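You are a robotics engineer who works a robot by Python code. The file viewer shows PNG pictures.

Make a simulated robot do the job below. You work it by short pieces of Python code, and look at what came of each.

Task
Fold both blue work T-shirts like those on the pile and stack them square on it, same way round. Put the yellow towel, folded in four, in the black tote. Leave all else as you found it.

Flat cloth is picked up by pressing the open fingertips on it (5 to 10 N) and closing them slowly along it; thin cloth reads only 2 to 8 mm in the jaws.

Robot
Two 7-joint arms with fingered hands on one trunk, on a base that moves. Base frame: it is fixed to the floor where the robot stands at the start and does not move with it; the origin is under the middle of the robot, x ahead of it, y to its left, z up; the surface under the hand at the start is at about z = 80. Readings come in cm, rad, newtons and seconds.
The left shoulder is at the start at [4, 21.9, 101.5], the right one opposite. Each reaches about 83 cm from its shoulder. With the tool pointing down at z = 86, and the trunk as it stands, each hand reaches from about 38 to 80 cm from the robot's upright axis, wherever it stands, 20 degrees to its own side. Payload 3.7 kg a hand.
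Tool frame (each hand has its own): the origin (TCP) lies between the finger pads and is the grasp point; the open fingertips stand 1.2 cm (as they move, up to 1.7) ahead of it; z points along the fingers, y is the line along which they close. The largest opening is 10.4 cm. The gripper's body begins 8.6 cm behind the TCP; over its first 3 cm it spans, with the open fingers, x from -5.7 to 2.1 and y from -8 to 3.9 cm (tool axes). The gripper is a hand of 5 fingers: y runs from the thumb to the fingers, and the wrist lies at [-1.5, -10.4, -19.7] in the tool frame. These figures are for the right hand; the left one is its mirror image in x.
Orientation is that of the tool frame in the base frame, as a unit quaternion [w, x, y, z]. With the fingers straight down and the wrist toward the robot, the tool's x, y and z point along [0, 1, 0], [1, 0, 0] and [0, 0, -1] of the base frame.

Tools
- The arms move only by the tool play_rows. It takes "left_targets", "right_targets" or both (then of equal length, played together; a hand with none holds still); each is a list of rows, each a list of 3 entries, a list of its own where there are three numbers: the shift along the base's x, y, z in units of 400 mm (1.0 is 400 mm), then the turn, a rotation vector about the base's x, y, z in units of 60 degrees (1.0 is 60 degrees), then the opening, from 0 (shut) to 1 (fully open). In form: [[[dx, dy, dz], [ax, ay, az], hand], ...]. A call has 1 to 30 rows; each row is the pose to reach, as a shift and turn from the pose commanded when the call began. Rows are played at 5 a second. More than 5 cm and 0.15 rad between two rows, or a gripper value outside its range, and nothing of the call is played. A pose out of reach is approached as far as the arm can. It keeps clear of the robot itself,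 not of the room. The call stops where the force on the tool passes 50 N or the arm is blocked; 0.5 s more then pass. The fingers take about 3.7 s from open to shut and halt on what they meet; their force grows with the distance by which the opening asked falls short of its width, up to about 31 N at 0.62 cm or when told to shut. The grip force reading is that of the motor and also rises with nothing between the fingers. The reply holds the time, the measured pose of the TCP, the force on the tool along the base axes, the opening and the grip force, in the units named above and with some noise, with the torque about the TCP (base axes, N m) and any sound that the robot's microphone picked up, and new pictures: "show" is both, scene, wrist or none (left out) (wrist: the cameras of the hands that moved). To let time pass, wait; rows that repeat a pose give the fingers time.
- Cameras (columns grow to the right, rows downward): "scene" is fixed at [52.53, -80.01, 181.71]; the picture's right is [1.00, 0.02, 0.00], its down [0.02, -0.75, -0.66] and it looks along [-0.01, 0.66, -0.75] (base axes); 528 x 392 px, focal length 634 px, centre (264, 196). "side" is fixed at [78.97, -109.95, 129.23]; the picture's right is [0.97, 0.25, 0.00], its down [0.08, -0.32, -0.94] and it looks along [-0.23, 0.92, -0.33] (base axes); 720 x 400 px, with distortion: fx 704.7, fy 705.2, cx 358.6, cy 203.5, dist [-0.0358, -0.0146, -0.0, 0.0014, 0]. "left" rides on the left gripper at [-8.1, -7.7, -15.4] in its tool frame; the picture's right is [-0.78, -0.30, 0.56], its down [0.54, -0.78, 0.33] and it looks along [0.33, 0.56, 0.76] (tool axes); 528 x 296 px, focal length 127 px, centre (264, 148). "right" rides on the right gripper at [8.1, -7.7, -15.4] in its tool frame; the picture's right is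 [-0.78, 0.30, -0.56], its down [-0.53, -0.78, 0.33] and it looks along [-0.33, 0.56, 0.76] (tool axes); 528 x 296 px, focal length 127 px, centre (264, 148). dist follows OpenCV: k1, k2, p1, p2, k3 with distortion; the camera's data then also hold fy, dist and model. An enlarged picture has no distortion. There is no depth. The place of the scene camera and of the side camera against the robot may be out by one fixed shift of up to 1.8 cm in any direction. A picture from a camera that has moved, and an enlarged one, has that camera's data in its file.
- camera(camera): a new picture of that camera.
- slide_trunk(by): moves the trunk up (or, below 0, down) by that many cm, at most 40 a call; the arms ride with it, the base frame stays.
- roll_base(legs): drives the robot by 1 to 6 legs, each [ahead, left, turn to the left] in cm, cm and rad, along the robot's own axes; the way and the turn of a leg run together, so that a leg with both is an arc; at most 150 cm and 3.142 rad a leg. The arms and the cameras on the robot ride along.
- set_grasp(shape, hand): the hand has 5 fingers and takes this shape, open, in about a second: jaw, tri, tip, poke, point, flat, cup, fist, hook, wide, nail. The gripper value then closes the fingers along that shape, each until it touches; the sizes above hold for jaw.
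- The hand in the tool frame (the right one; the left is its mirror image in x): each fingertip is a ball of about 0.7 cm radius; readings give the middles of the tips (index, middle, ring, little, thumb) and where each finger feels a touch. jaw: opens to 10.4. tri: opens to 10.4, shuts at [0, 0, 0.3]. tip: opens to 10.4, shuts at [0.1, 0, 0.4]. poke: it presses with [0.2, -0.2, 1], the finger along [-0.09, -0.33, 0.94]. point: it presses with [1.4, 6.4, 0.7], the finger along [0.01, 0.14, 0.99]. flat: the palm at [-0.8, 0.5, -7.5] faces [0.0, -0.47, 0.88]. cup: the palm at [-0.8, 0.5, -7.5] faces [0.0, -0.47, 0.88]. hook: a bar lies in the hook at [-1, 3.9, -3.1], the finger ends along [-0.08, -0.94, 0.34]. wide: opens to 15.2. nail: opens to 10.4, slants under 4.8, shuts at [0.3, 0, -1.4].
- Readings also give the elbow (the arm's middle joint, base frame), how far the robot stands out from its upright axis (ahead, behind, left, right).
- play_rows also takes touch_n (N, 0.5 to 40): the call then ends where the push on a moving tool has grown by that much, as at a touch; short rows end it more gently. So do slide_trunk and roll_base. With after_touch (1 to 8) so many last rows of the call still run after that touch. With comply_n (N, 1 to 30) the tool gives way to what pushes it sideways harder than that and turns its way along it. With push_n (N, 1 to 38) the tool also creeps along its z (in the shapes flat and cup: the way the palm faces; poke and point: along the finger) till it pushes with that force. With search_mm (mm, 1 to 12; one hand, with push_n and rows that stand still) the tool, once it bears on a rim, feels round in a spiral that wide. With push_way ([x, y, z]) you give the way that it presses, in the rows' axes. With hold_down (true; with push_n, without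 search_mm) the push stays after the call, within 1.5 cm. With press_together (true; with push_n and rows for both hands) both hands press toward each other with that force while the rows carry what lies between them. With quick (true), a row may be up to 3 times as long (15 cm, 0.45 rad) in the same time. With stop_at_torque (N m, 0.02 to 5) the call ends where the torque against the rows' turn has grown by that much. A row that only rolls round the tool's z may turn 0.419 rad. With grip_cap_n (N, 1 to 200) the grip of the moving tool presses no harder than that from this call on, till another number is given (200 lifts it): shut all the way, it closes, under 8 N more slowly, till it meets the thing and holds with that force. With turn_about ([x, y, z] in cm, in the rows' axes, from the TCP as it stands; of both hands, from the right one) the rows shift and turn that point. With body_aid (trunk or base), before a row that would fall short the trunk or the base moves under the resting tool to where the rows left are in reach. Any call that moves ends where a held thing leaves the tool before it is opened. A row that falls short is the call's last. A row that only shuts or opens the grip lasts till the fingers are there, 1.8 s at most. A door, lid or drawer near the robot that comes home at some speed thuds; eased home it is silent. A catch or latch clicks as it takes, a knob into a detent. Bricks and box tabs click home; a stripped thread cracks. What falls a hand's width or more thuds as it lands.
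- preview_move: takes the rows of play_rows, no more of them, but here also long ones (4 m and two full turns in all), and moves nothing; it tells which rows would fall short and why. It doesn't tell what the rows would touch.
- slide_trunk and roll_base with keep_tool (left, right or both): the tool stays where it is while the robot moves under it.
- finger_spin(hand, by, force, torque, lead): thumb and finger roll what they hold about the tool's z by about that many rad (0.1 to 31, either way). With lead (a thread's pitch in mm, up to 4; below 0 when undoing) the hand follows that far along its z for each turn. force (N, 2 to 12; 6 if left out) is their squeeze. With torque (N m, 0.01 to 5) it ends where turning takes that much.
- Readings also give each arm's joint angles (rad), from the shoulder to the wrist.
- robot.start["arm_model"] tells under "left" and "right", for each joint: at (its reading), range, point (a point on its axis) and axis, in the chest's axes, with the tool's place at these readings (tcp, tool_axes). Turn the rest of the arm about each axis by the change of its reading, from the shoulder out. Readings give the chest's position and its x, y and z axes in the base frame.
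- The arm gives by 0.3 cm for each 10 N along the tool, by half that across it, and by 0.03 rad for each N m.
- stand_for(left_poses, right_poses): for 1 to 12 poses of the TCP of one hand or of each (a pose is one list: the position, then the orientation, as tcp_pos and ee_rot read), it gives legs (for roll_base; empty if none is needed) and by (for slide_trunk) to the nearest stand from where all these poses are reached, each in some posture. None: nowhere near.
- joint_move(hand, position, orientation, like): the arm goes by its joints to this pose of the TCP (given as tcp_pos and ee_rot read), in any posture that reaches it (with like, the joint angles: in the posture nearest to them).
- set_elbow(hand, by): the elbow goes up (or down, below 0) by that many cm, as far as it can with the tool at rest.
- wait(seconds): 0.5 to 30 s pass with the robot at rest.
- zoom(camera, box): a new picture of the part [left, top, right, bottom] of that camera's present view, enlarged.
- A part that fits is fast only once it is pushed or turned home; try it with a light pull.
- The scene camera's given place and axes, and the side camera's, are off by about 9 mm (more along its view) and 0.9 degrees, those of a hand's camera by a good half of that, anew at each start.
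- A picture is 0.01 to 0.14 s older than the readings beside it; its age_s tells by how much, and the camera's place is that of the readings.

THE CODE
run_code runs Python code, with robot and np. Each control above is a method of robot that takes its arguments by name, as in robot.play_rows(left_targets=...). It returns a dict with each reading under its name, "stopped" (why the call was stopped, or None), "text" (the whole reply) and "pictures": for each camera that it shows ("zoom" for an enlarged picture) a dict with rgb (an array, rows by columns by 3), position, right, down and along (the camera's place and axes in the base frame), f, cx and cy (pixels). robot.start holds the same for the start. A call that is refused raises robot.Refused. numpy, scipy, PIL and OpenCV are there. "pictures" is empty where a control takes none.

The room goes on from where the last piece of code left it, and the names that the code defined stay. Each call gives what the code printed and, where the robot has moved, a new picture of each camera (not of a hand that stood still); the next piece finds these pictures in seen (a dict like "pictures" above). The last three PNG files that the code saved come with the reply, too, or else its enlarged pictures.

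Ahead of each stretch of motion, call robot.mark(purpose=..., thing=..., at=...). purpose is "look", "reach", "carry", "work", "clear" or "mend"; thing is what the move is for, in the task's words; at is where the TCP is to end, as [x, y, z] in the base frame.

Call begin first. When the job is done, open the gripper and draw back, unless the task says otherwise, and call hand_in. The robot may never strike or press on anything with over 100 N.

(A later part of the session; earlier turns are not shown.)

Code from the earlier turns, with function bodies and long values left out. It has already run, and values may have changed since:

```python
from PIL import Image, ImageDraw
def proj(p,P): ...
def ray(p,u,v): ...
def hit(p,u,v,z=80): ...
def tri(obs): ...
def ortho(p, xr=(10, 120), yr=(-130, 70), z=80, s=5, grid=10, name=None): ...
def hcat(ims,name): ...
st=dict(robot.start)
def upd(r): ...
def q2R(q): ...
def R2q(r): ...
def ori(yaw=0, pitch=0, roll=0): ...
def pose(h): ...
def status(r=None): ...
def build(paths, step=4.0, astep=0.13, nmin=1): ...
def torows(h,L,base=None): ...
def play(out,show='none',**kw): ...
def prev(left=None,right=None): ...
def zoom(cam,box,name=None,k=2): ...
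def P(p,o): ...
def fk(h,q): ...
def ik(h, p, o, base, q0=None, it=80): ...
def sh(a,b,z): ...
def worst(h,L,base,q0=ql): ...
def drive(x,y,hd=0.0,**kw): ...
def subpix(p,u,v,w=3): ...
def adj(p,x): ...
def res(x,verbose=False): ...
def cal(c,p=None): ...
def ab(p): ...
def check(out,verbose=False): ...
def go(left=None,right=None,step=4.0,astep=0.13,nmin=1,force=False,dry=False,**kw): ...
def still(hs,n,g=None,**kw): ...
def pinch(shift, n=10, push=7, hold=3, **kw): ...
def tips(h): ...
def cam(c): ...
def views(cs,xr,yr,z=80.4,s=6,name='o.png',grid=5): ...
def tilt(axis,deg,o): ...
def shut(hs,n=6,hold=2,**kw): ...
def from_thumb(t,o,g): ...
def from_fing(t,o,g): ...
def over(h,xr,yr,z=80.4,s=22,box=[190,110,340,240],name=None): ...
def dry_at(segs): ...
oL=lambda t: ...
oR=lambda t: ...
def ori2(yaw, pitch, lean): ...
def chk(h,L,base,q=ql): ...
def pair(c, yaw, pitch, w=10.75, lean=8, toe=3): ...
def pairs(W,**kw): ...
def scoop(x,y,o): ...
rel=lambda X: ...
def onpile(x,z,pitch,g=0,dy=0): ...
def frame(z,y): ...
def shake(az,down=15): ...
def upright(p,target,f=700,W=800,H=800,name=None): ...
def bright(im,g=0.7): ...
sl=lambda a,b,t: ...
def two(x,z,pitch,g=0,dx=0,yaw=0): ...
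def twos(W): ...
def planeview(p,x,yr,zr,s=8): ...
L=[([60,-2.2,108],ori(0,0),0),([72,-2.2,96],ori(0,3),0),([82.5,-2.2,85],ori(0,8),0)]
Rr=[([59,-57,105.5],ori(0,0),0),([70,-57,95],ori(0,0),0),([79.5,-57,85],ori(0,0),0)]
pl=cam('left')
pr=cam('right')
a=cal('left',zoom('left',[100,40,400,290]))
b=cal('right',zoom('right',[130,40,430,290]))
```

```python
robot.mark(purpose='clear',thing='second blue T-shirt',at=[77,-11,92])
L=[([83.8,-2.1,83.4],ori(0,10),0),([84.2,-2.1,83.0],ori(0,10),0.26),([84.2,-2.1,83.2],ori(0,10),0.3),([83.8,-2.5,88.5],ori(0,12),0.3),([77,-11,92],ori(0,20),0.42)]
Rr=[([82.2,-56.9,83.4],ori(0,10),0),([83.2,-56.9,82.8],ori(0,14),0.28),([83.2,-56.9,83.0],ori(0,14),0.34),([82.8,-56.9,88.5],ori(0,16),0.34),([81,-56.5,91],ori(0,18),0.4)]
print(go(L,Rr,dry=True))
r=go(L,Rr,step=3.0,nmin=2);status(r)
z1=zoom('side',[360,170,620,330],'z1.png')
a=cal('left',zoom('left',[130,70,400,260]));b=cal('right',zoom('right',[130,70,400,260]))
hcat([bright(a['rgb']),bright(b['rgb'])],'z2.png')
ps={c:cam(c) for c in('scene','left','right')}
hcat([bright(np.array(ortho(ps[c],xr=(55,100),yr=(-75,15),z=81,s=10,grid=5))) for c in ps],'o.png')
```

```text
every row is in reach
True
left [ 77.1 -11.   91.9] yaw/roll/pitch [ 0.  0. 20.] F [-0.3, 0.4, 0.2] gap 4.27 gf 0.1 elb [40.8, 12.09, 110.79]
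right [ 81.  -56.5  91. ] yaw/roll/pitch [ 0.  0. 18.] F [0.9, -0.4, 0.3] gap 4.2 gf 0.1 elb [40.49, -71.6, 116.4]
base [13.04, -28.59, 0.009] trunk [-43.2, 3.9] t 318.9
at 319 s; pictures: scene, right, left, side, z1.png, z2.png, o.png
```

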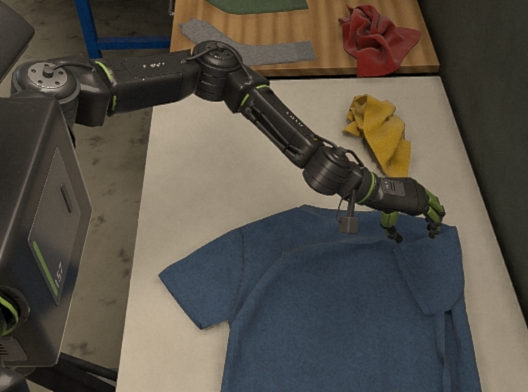

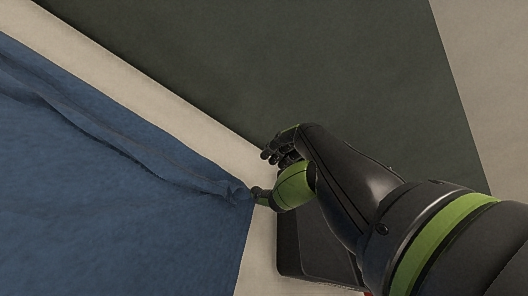

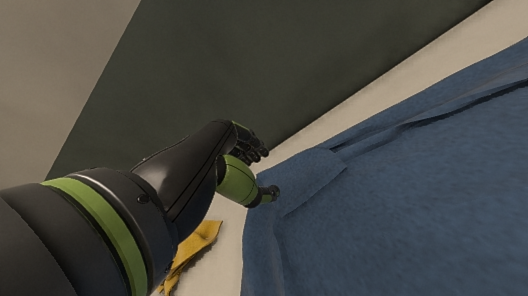

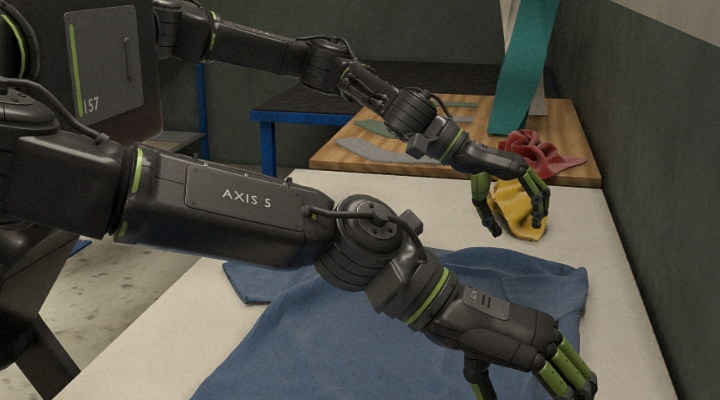

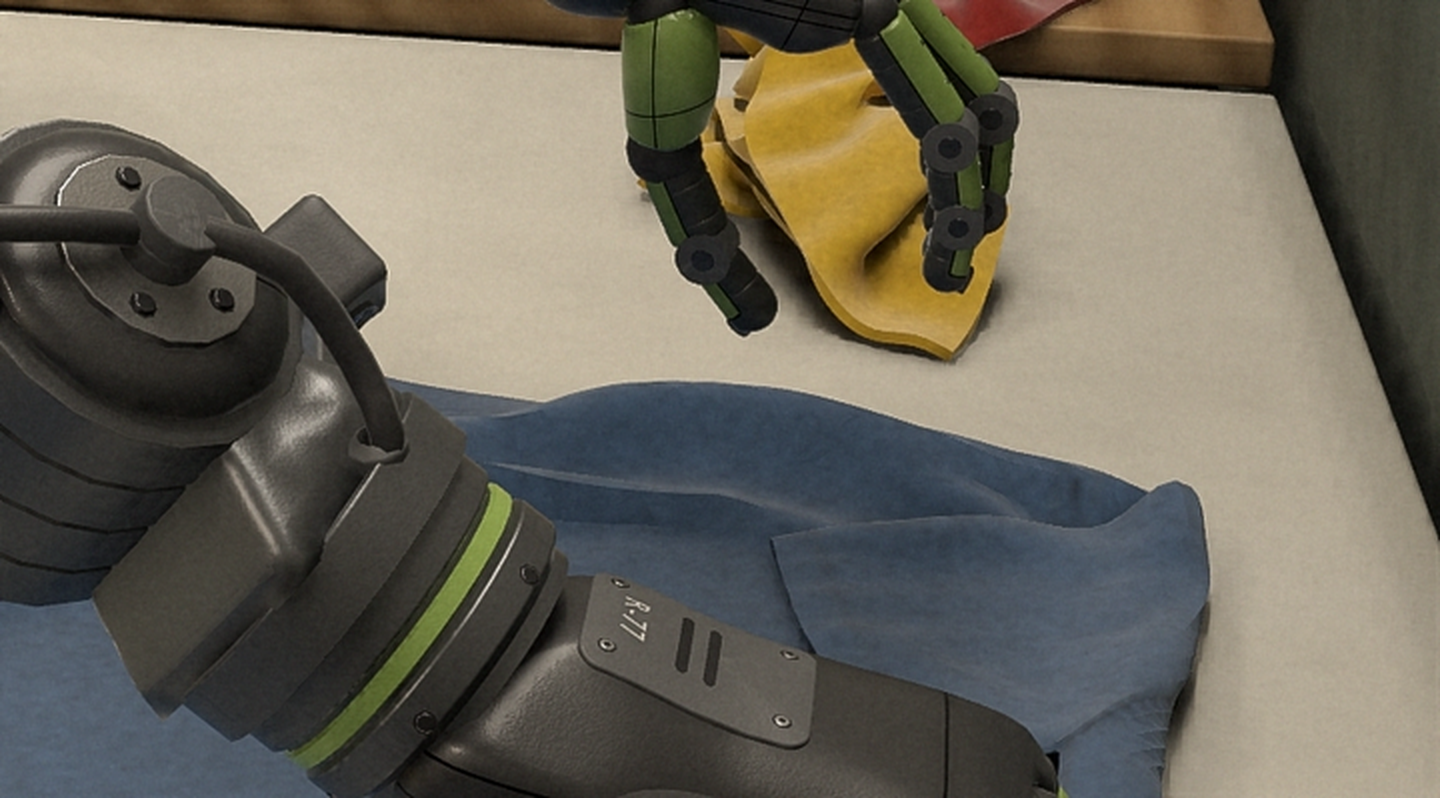

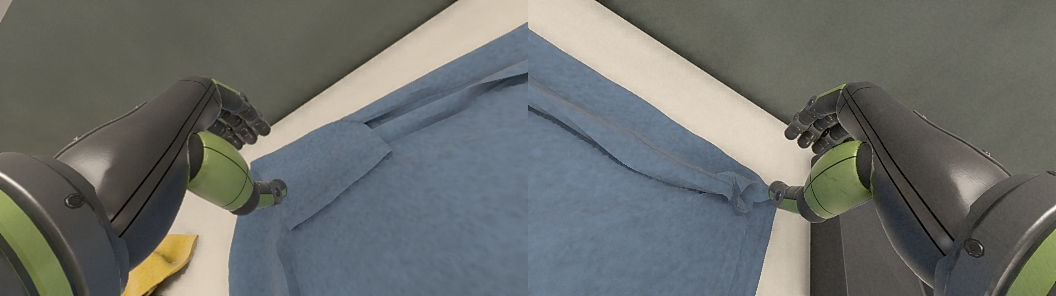

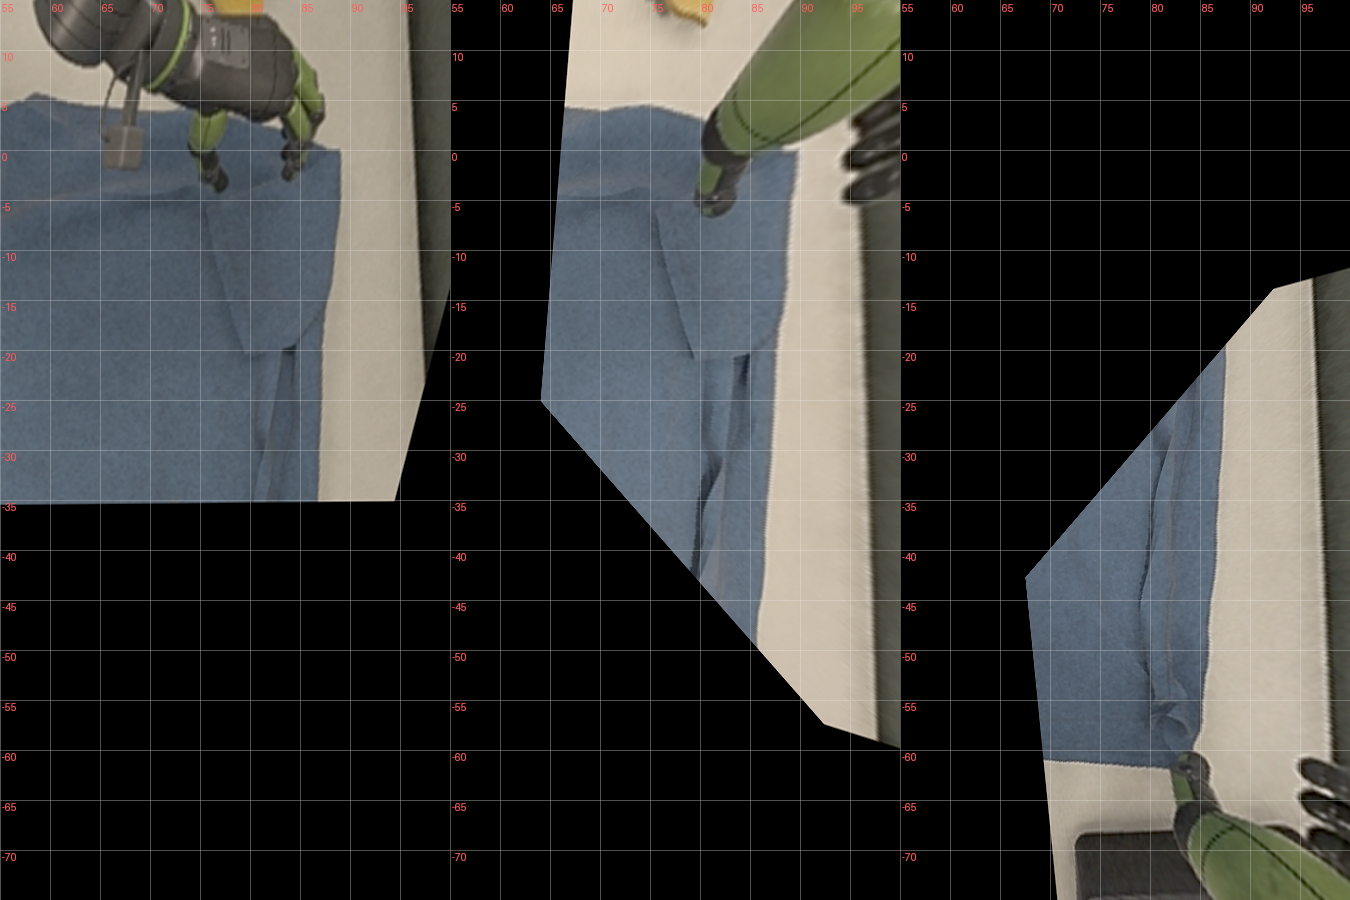

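```python
a=cal('right',zoom('right',[170,140,280,230]));b=cal('right',zoom('right',[40,60,260,230]))
c=cal('left',zoom('left',[250,110,440,250]))
for q,n in((a,'z1.png'),(b,'z2.png'),(c,'z3.png')):
    bright(q['rgb']).resize((q['rgb'].shape[1]*2,q['rgb'].shape[0]*2),Image.LANCZOS).save(n)
print(a['rgb'].shape,b['rgb'].shape,c['rgb'].shape)
```

```text
(296, 528, 3) (296, 528, 3) (296, 528, 3)
at 319 s; pictures: z1.png, z2.png, z3.png
```

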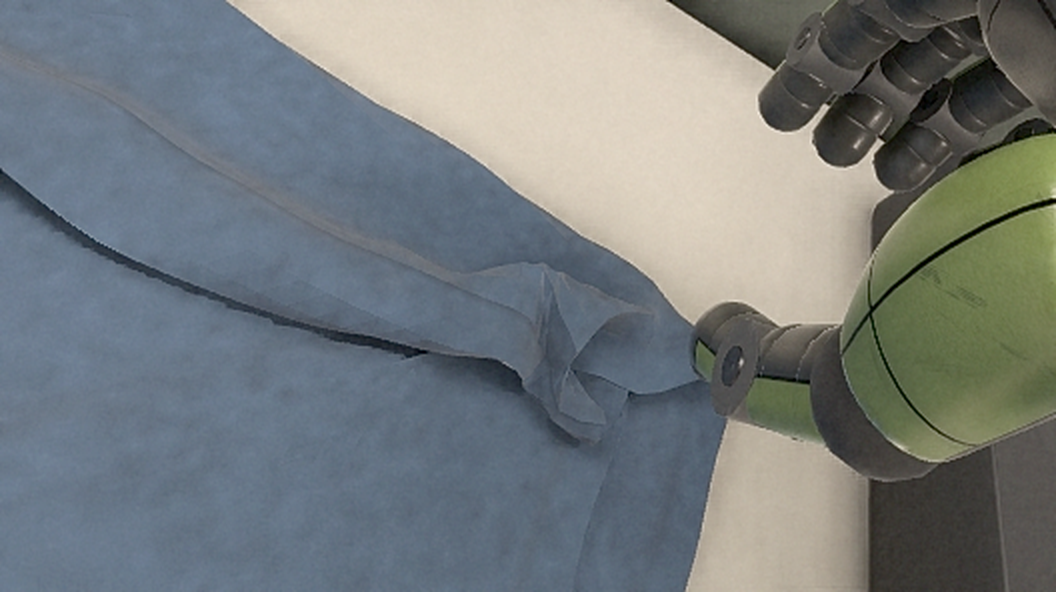

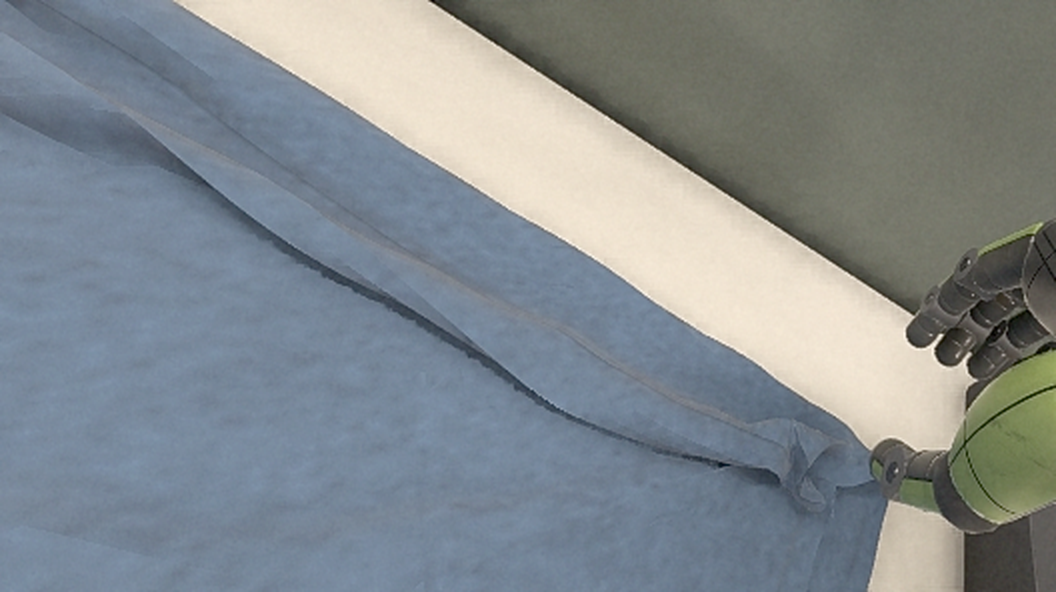

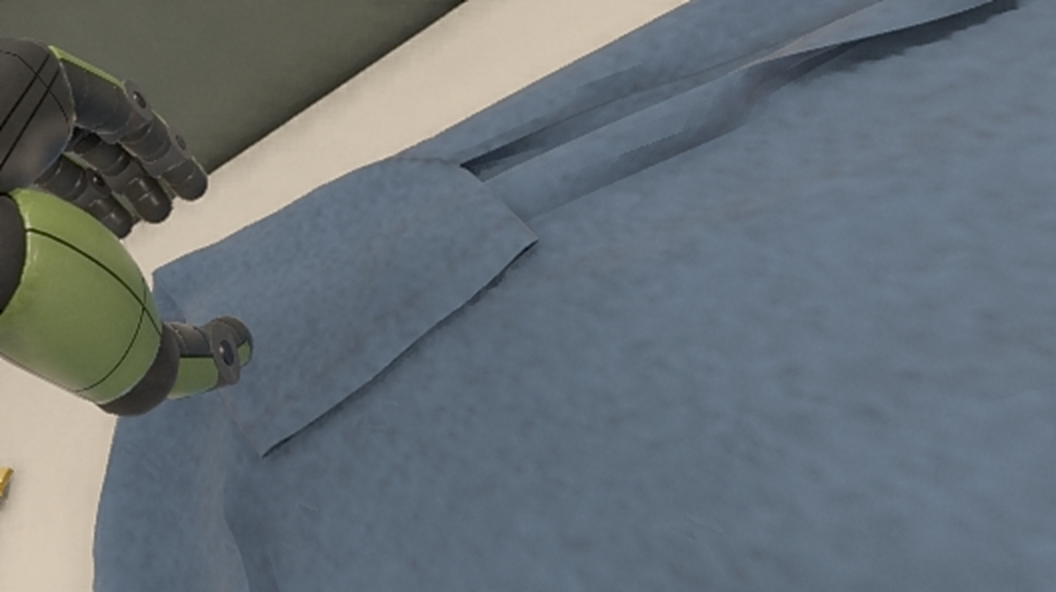

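```python
zs=cal('scene',zoom('scene',[140,180,500,392]));zd=cal('side',zoom('side',[160,220,620,400]))
hcat([bright(np.array(ortho(zs,xr=(24,94),yr=(-52,10),z=80.5,s=11,grid=5))),bright(np.array(ortho(zd,xr=(24,94),yr=(-52,10),z=80.5,s=11,grid=5)))],'o.png')
hcat([bright(np.array(ortho(a,xr=(72,92),yr=(-66,-44),z=81.5,s=30,grid=2))),bright(np.array(ortho(c,xr=(70,92),yr=(-24,-2),z=81.3,s=30,grid=2)))],'z1.png')
```

```text
at 319 s; pictures: o.png, z1.png
```

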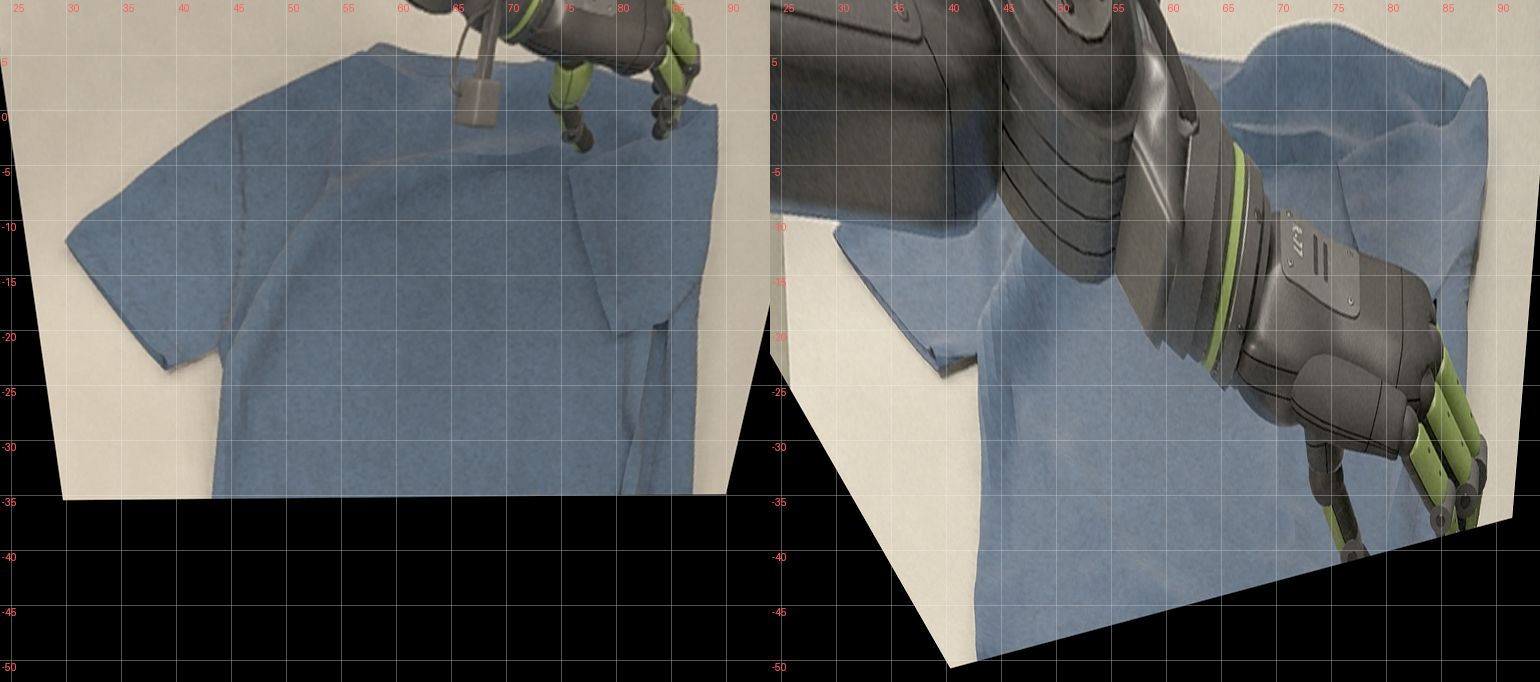

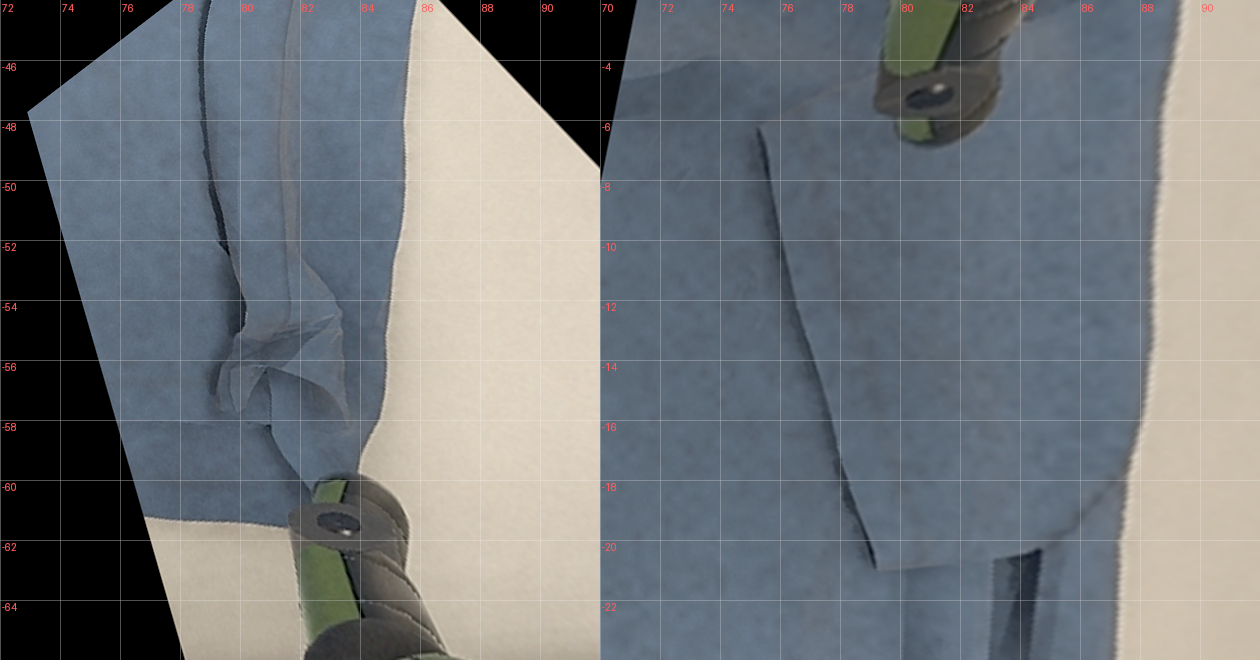

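```python
prevL,prevR,prevRb=c,a,b
robot.mark(purpose='reach',thing='second blue T-shirt, far cuff and side edge',at=[78.5,-15.5,83.5])
gl=ori(12,32);gr=ori(0,32)
L=[(from_thumb([75.0,-16.0,85.5],gl,0.42),gl,0.42),(from_thumb([75.6,-16.0,82.2],gl,0.42),gl,0.42)]
Rr=[(from_thumb([76.4,-51.0,85.5],gr,0.42),gr,0.42),(from_thumb([77.0,-50.5,82.2],gr,0.42),gr,0.42)]
# later poses of the fold
print(go(L+[([70,-17,91],ori(8,32),0),([63,-18,83.5],ori(4,32),0)],Rr+[([76,-51,88],gr,0),([71,-51,83.5],gr,0)],dry=True))
r=go(L,Rr,step=3.0,nmin=2);status(r)
print(tips('left')[4],tips('right')[4])
c=cal('left',zoom('left',[200,110,360,220]));a=cal('right',zoom('right',[170,110,330,220]))
for q,n in((c,'z1.png'),(a,'z2.png')):
    bright(q['rgb']).resize((q['rgb'].shape[1]*2,q['rgb'].shape[0]*2),Image.LANCZOS).save(n)
z3=zoom('side',[440,250,600,350],'z3.png')
```

```text
every row is in reach
True
left [ 77.8 -15.6  84. ] yaw/roll/pitch [12. -0. 32.] F [-0.7, 0.6, 0.8] gap 4.27 gf 0.0 elb [41.69, 4.68, 103.72]
right [ 79.2 -50.5  84. ] yaw/roll/pitch [-0.  0. 32.] F [0.9, -0.5, 0.3] gap 4.41 gf 0.0 elb [39.31, -69.41, 107.29]
base [13.04, -28.59, 0.009] trunk [-43.2, 3.9] t 320.5
[ 75.52284347 -16.06574638  82.08317981] [ 76.84359029 -50.53435526  82.06520723]
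at 320 s; pictures: scene, right, left, side, z1.png, z2.png, z3.png
```

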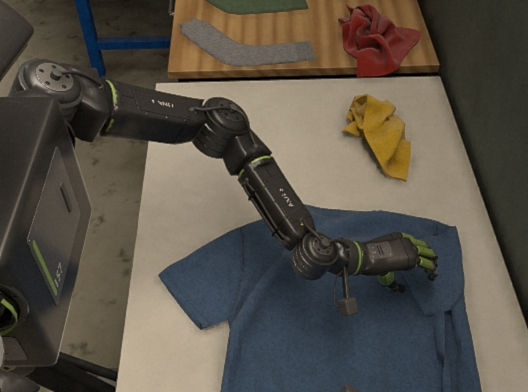

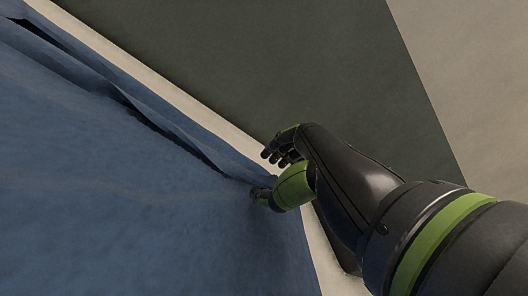

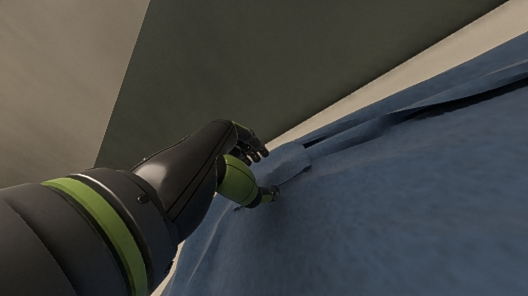

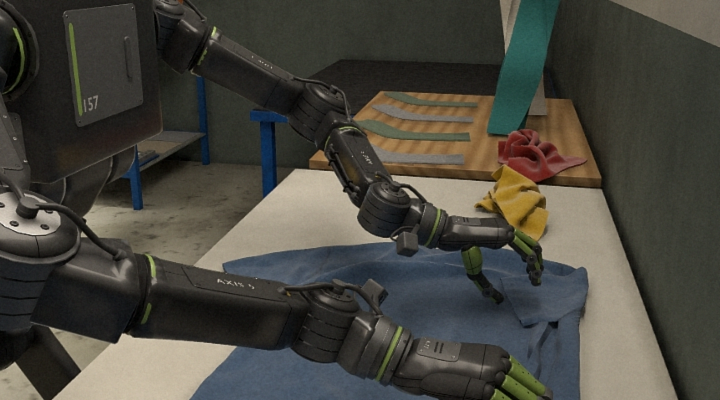

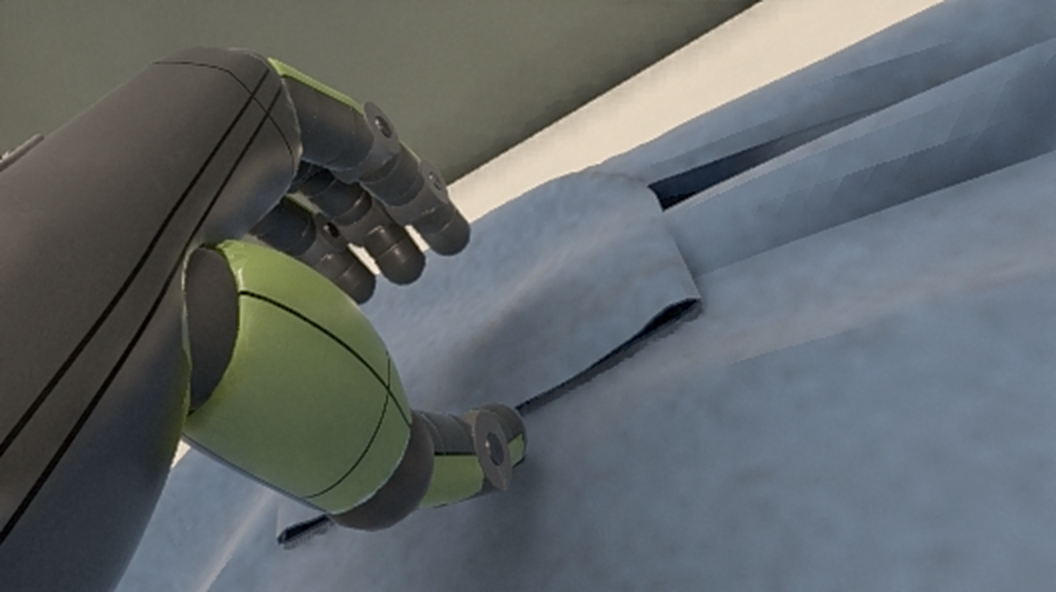

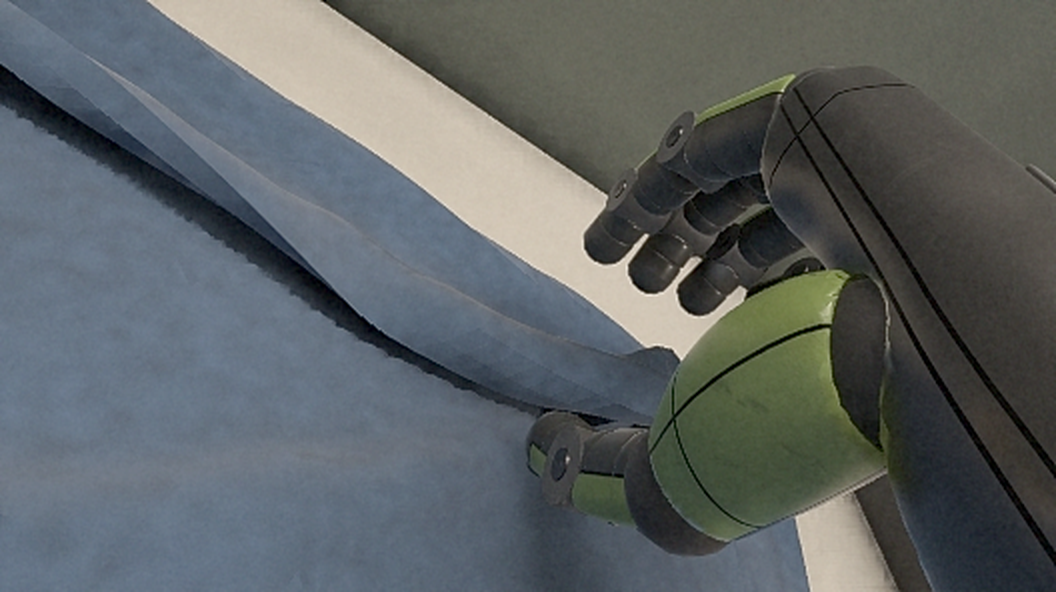

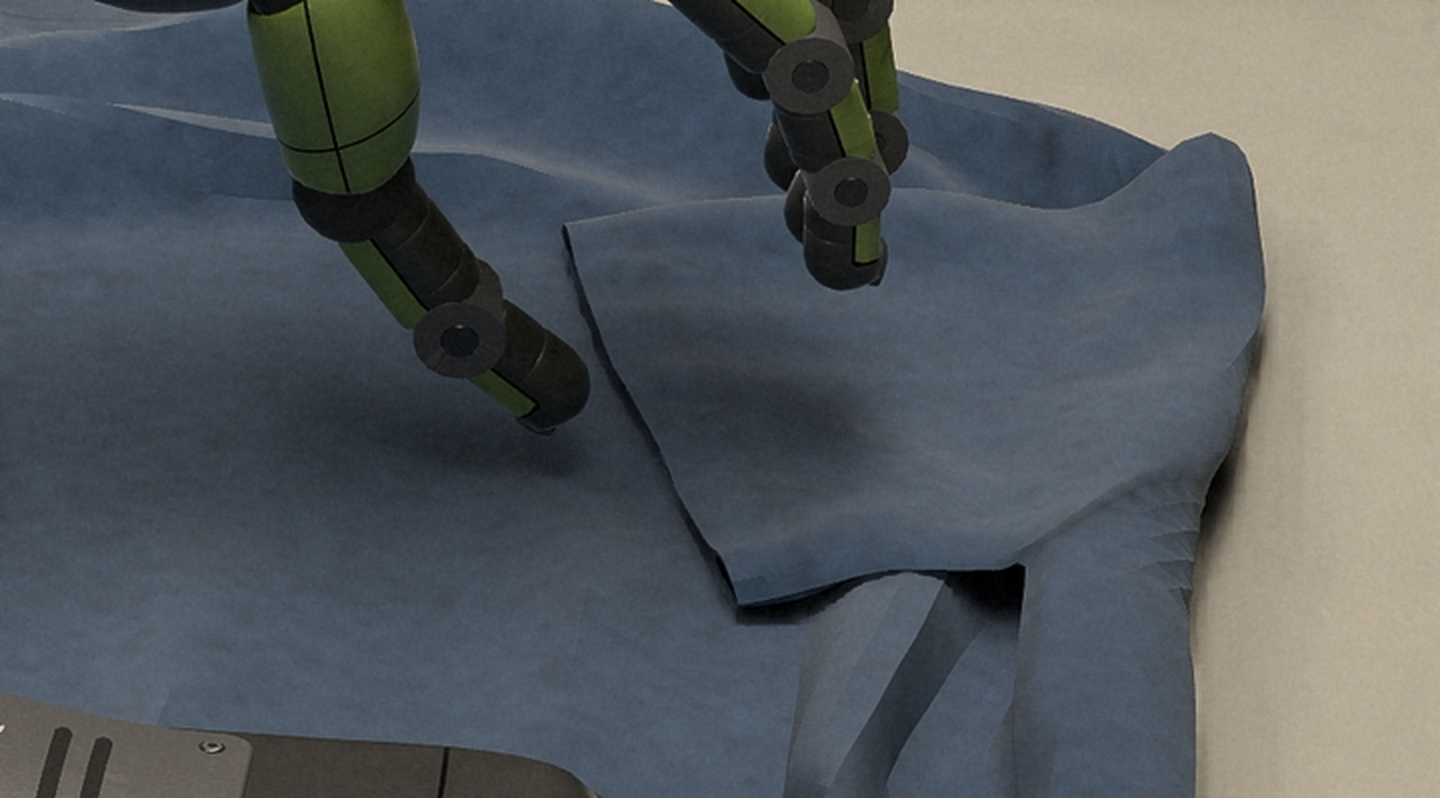

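```python
print(tri([(c,351,150),(prevL,269,120)]))
print(tri([(c,139,269),(prevL,131.5,227.5)]))
for z in (80.6,81.0,81.4,81.8):
    print(z,[np.round(hit(c,u/2,v/2,z)[:2],1) for u,v in((660,314),(600,360),(525,404))],[np.round(hit(prevL,u/2,v/2,z)[:2],1) for u,v in((500,270),(450,315),(380,372))])
print('right edge')
for z in (80.6,81.0,81.4,81.8,82.2):
    print(z,[np.round(hit(a,u/2,v/2,z)[:2],1) for u,v in((380,328),(460,374),(545,408),(640,422))],[np.round(hit(prevR,u/2,v/2,z)[:2],1) for u,v in((90,240),(200,290),(320,330),(420,350))])
print({k:v for k,v in st.items() if 'touch' in k})
```

```text
(array([ 79.4796161 , -21.02934995,  80.89442107]), [0.04702508532288858, 0.047025085322877906])
(array([75.36013524, -6.2902783 , 81.25133395]), [0.0033830464869613985, 0.003383046486976502])
80.6 [array([ 79.9, -19.7]), array([ 79. , -17.8]), array([ 78.3, -15.3])] [array([ 79.1, -19.1]), array([ 78.2, -16.3]), array([ 77.1, -12.5])]
81.0 [array([ 79.5, -19.9]), array([ 78.5, -18. ]), array([ 77.8, -15.6])] [array([ 78.9, -19.1]), array([ 77.9, -16.4]), array([ 76.9, -12.6])]
81.4 [array([ 79. , -20.1]), array([ 78.1, -18.3]), array([ 77.4, -16. ])] [array([ 78.6, -19.1]), array([ 77.7, -16.4]), array([ 76.7, -12.7])]
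81.8 [array([ 78.5, -20.3]), array([ 77.7, -18.6]), array([ 77. , -16.3])] [array([ 78.4, -19.1]), array([ 77.5, -16.5]), array([ 76.5, -12.9])]
right edge
80.6 [array([ 79.4, -45.6]), array([ 79.3, -48. ]), array([ 79.8, -50.9]), array([ 81.5, -54.8])] [array([ 79.2, -44.8]), array([ 79.2, -47.3]), array([ 79.4, -50. ]), array([ 80. , -52.5])]
81.0 [array([ 79. , -45.4]), array([ 78.9, -47.9]), array([ 79.3, -50.6]), array([ 80.9, -54.4])] [array([ 79. , -44.9]), array([ 79. , -47.3]), array([ 79.3, -50. ]), array([ 79.8, -52.4])]
81.4 [array([ 78.5, -45.3]), array([ 78.4, -47.7]), array([ 78.8, -50.4]), array([ 80.4, -54. ])] [array([ 78.8, -45. ]), array([ 78.8, -47.3]), array([ 79.1, -50. ]), array([ 79.6, -52.3])]
81.8 [array([ 78. , -45.2]), array([ 77.9, -47.5]), array([ 78.3, -50.1]), array([ 79.8, -53.6])] [array([ 78.7, -45. ]), array([ 78.6, -47.3]), array([ 78.9, -50. ]), array([ 79.5, -52.2])]
82.2 [array([ 77.5, -45.1]), array([ 77.5, -47.3]), array([ 77.8, -49.8]), array([ 79.3, -53.2])] [array([ 78.5, -45.1]), array([ 78.5, -47.4]), array([ 78.7, -49.9]), array([ 79.3, -52.2])]
{'right_touch': [None, None, None, None, [0.47, -0.83, 1.04]]}
at 320 s; pictures: none, as the robot has not moved
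```

```python
L=[(from_thumb([76.8,-19.2,81.5],gl,0.42),gl,0.42),(from_thumb([77.6,-19.1,81.25],gl,0.42),gl,0.42),(from_thumb([79.9,-18.7,81.25],gl,0.42),gl,0.42)]
Rr=[(from_thumb([77.3,-50.3,81.5],gr,0.42),gr,0.42),(from_thumb([77.9,-50.3,81.25],gr,0.42),gr,0.42),(from_thumb([80.5,-50.3,81.25],gr,0.42),gr,0.42)]
r=go(L,Rr,step=1.2,nmin=1);status(r)
print(tips('left')[4],tips('right')[4],{k:v for k,v in r.items() if 'touch' in k})
c=cal('left',zoom('left',[200,110,360,220]));a=cal('right',zoom('right',[170,110,330,220]))
for q,n in((c,'z1.png'),(a,'z2.png')):
    bright(q['rgb']).resize((q['rgb'].shape[1]*2,q['rgb'].shape[0]*2),Image.LANCZOS).save(n)
z3=zoom('side',[440,250,600,350],'z3.png')
```

```text
left [ 82.2 -18.2  83.1] yaw/roll/pitch [12.  0. 32.] F [-0.8, 0.5, 0.7] gap 4.27 gf 0.2 elb [43.51, -0.6, 103.72]
right [ 82.9 -50.3  83.1] yaw/roll/pitch [-0.  0. 32.] F [0.5, -0.4, 0.9] gap 4.44 gf 0.0 elb [41.0, -66.59, 106.61]
base [13.04, -28.59, 0.009] trunk [-43.2, 3.9] t 322.4
[ 79.83723247 -18.70198982  81.16207039] [ 80.58097004 -50.32604192  81.17843286] {}
at 322 s; pictures: scene, right, left, side, z1.png, z2.png, z3.png
```

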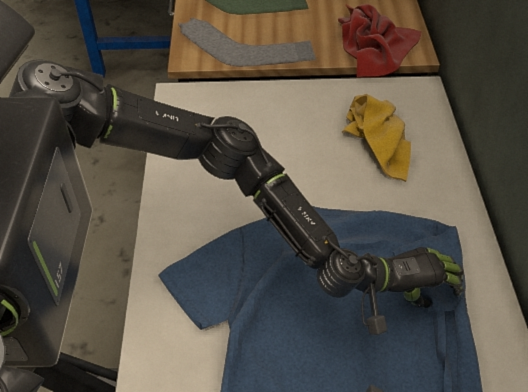

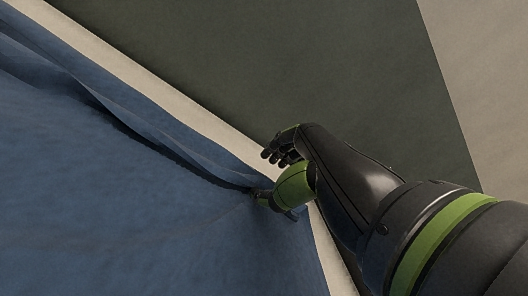

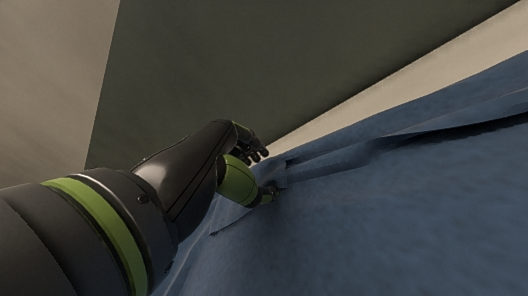

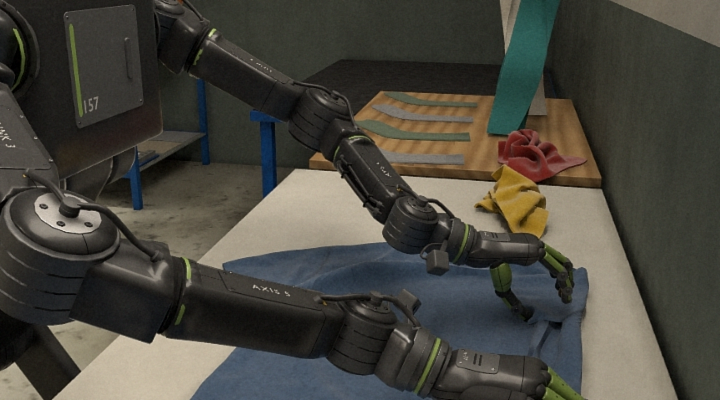

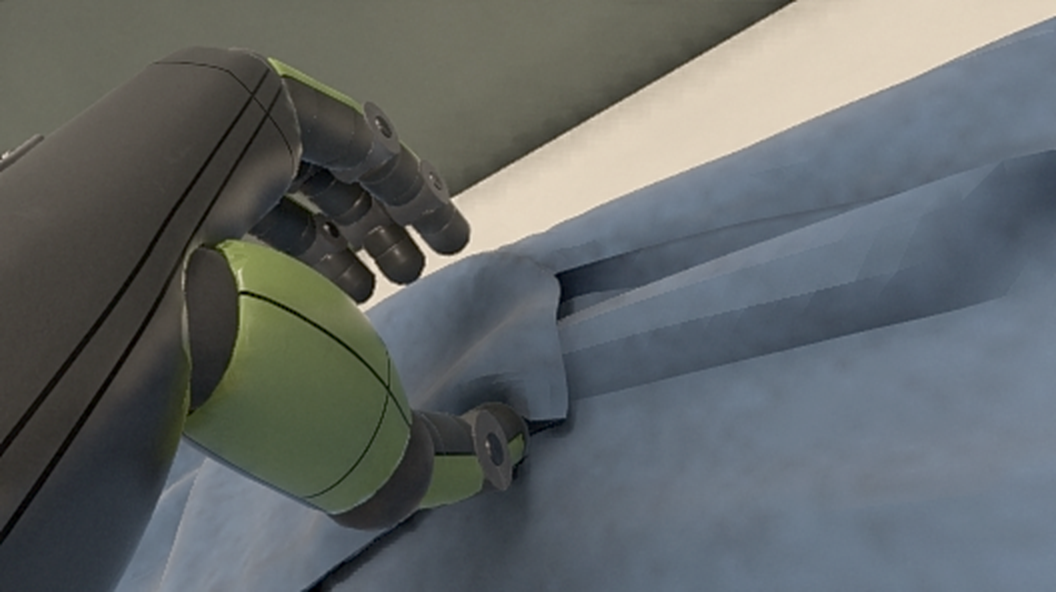

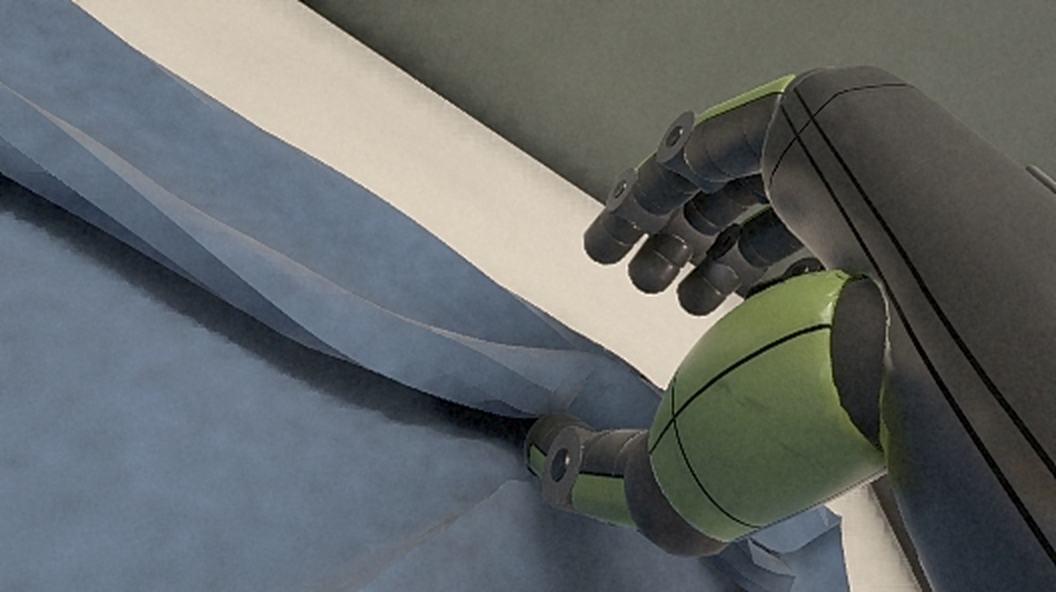

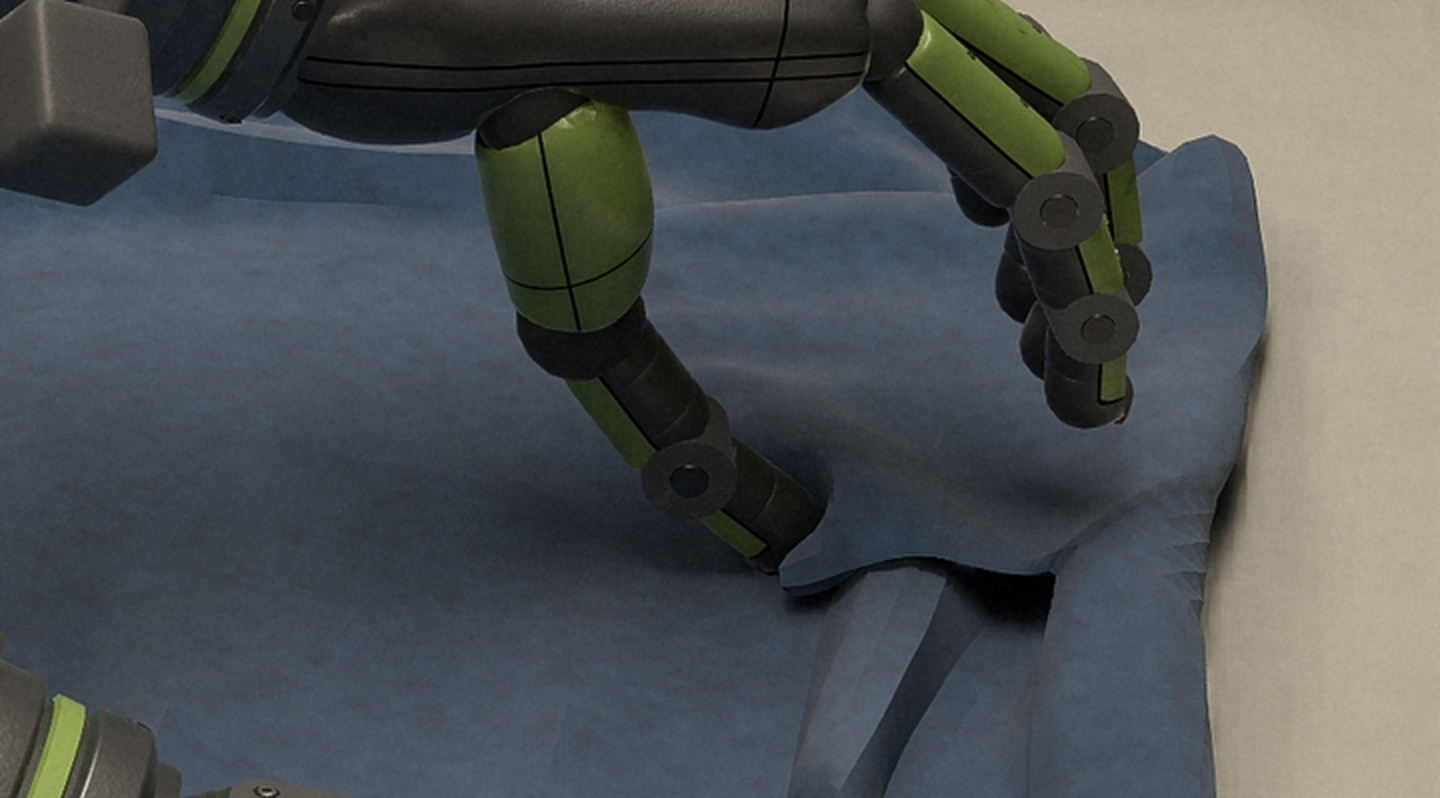

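```python
L=[(from_thumb([80.1,-18.7,81.25],gl,0.25),gl,0.25),(from_thumb([80.4,-18.6,81.3],gl,0.08),gl,0.08),(from_thumb([80.4,-18.6,81.3],gl,0.04),gl,0),(from_thumb([80.4,-18.6,81.3],gl,0.04),gl,0)]
Rr=[(from_thumb([81.0,-50.3,81.25],gr,0.25),gr,0.25),(from_thumb([81.3,-50.3,81.4],gr,0.08),gr,0.08),(from_thumb([81.3,-50.3,81.4],gr,0.04),gr,0),(from_thumb([81.3,-50.3,81.4],gr,0.04),gr,0)]
r=go(L,Rr,step=1.0,nmin=2,grip_cap_n=11);status(r)
print(st['left_fingertips'],st['right_fingertips'])
robot.mark(purpose='work',thing='second blue T-shirt, fold far side in',at=[66,-22,83.5])
pl_,_=pose('left');pr_,_=pose('right')
r=go([(pl_+[-0.5,0,3.5],gl,0)],[(pr_+[-0.5,0,3.5],gr,0)],step=1.2);status(r)
c=cal('left',zoom('left',[200,110,360,220]));a=cal('right',zoom('right',[170,110,330,220]))
for q,n in((c,'z1.png'),(a,'z2.png')):
    bright(q['rgb']).resize((q['rgb'].shape[1]*2,q['rgb'].shape[0]*2),Image.LANCZOS).save(n)
z3=zoom('side',[440,230,600,350],'z3.png')
```

```text
left [ 81.1 -18.4  82. ] yaw/roll/pitch [12.  0. 32.] F [-0.6, 0.6, 1.0] gap 0.0 gf 11.1 elb [43.0, -0.21, 103.09]
right [ 81.9 -50.3  82.2] yaw/roll/pitch [ 0.  0. 32.] F [0.4, -0.4, 0.7] gap 0.0 gf 10.0 elb [40.69, -67.0, 106.5]
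base [13.04, -28.59, 0.009] trunk [-43.2, 3.9] t 324.5
[[-0.54, 0.45, 0.55], [1.07, 0.47, 0.34], [2.81, 0.0, 0.04], [4.23, 0.1, -1.13], [0.08, -0.77, 0.36]] [[0.76, 0.33, 0.43], [-1.02, 0.25, 0.49], [-2.72, -0.02, 0.06], [-4.21, 0.17, -1.17], [0.0, -1.1, 0.45]]
left [ 80.6 -18.5  85.5] yaw/roll/pitch [12. -0. 31.] F [-0.6, 0.6, 0.6] gap 0.0 gf 11.2 elb [43.5, 1.4, 104.69]
right [ 81.5 -50.3  85.8] yaw/roll/pitch [-0. -0. 32.] F [0.6, -0.2, 0.1] gap 0.0 gf 10.5 elb [40.61, -68.51, 108.3]
base [13.04, -28.59, 0.009] trunk [-43.2, 3.9] t 326.3
at 327 s; pictures: scene, right, left, side, z1.png, z2.png, z3.png
```

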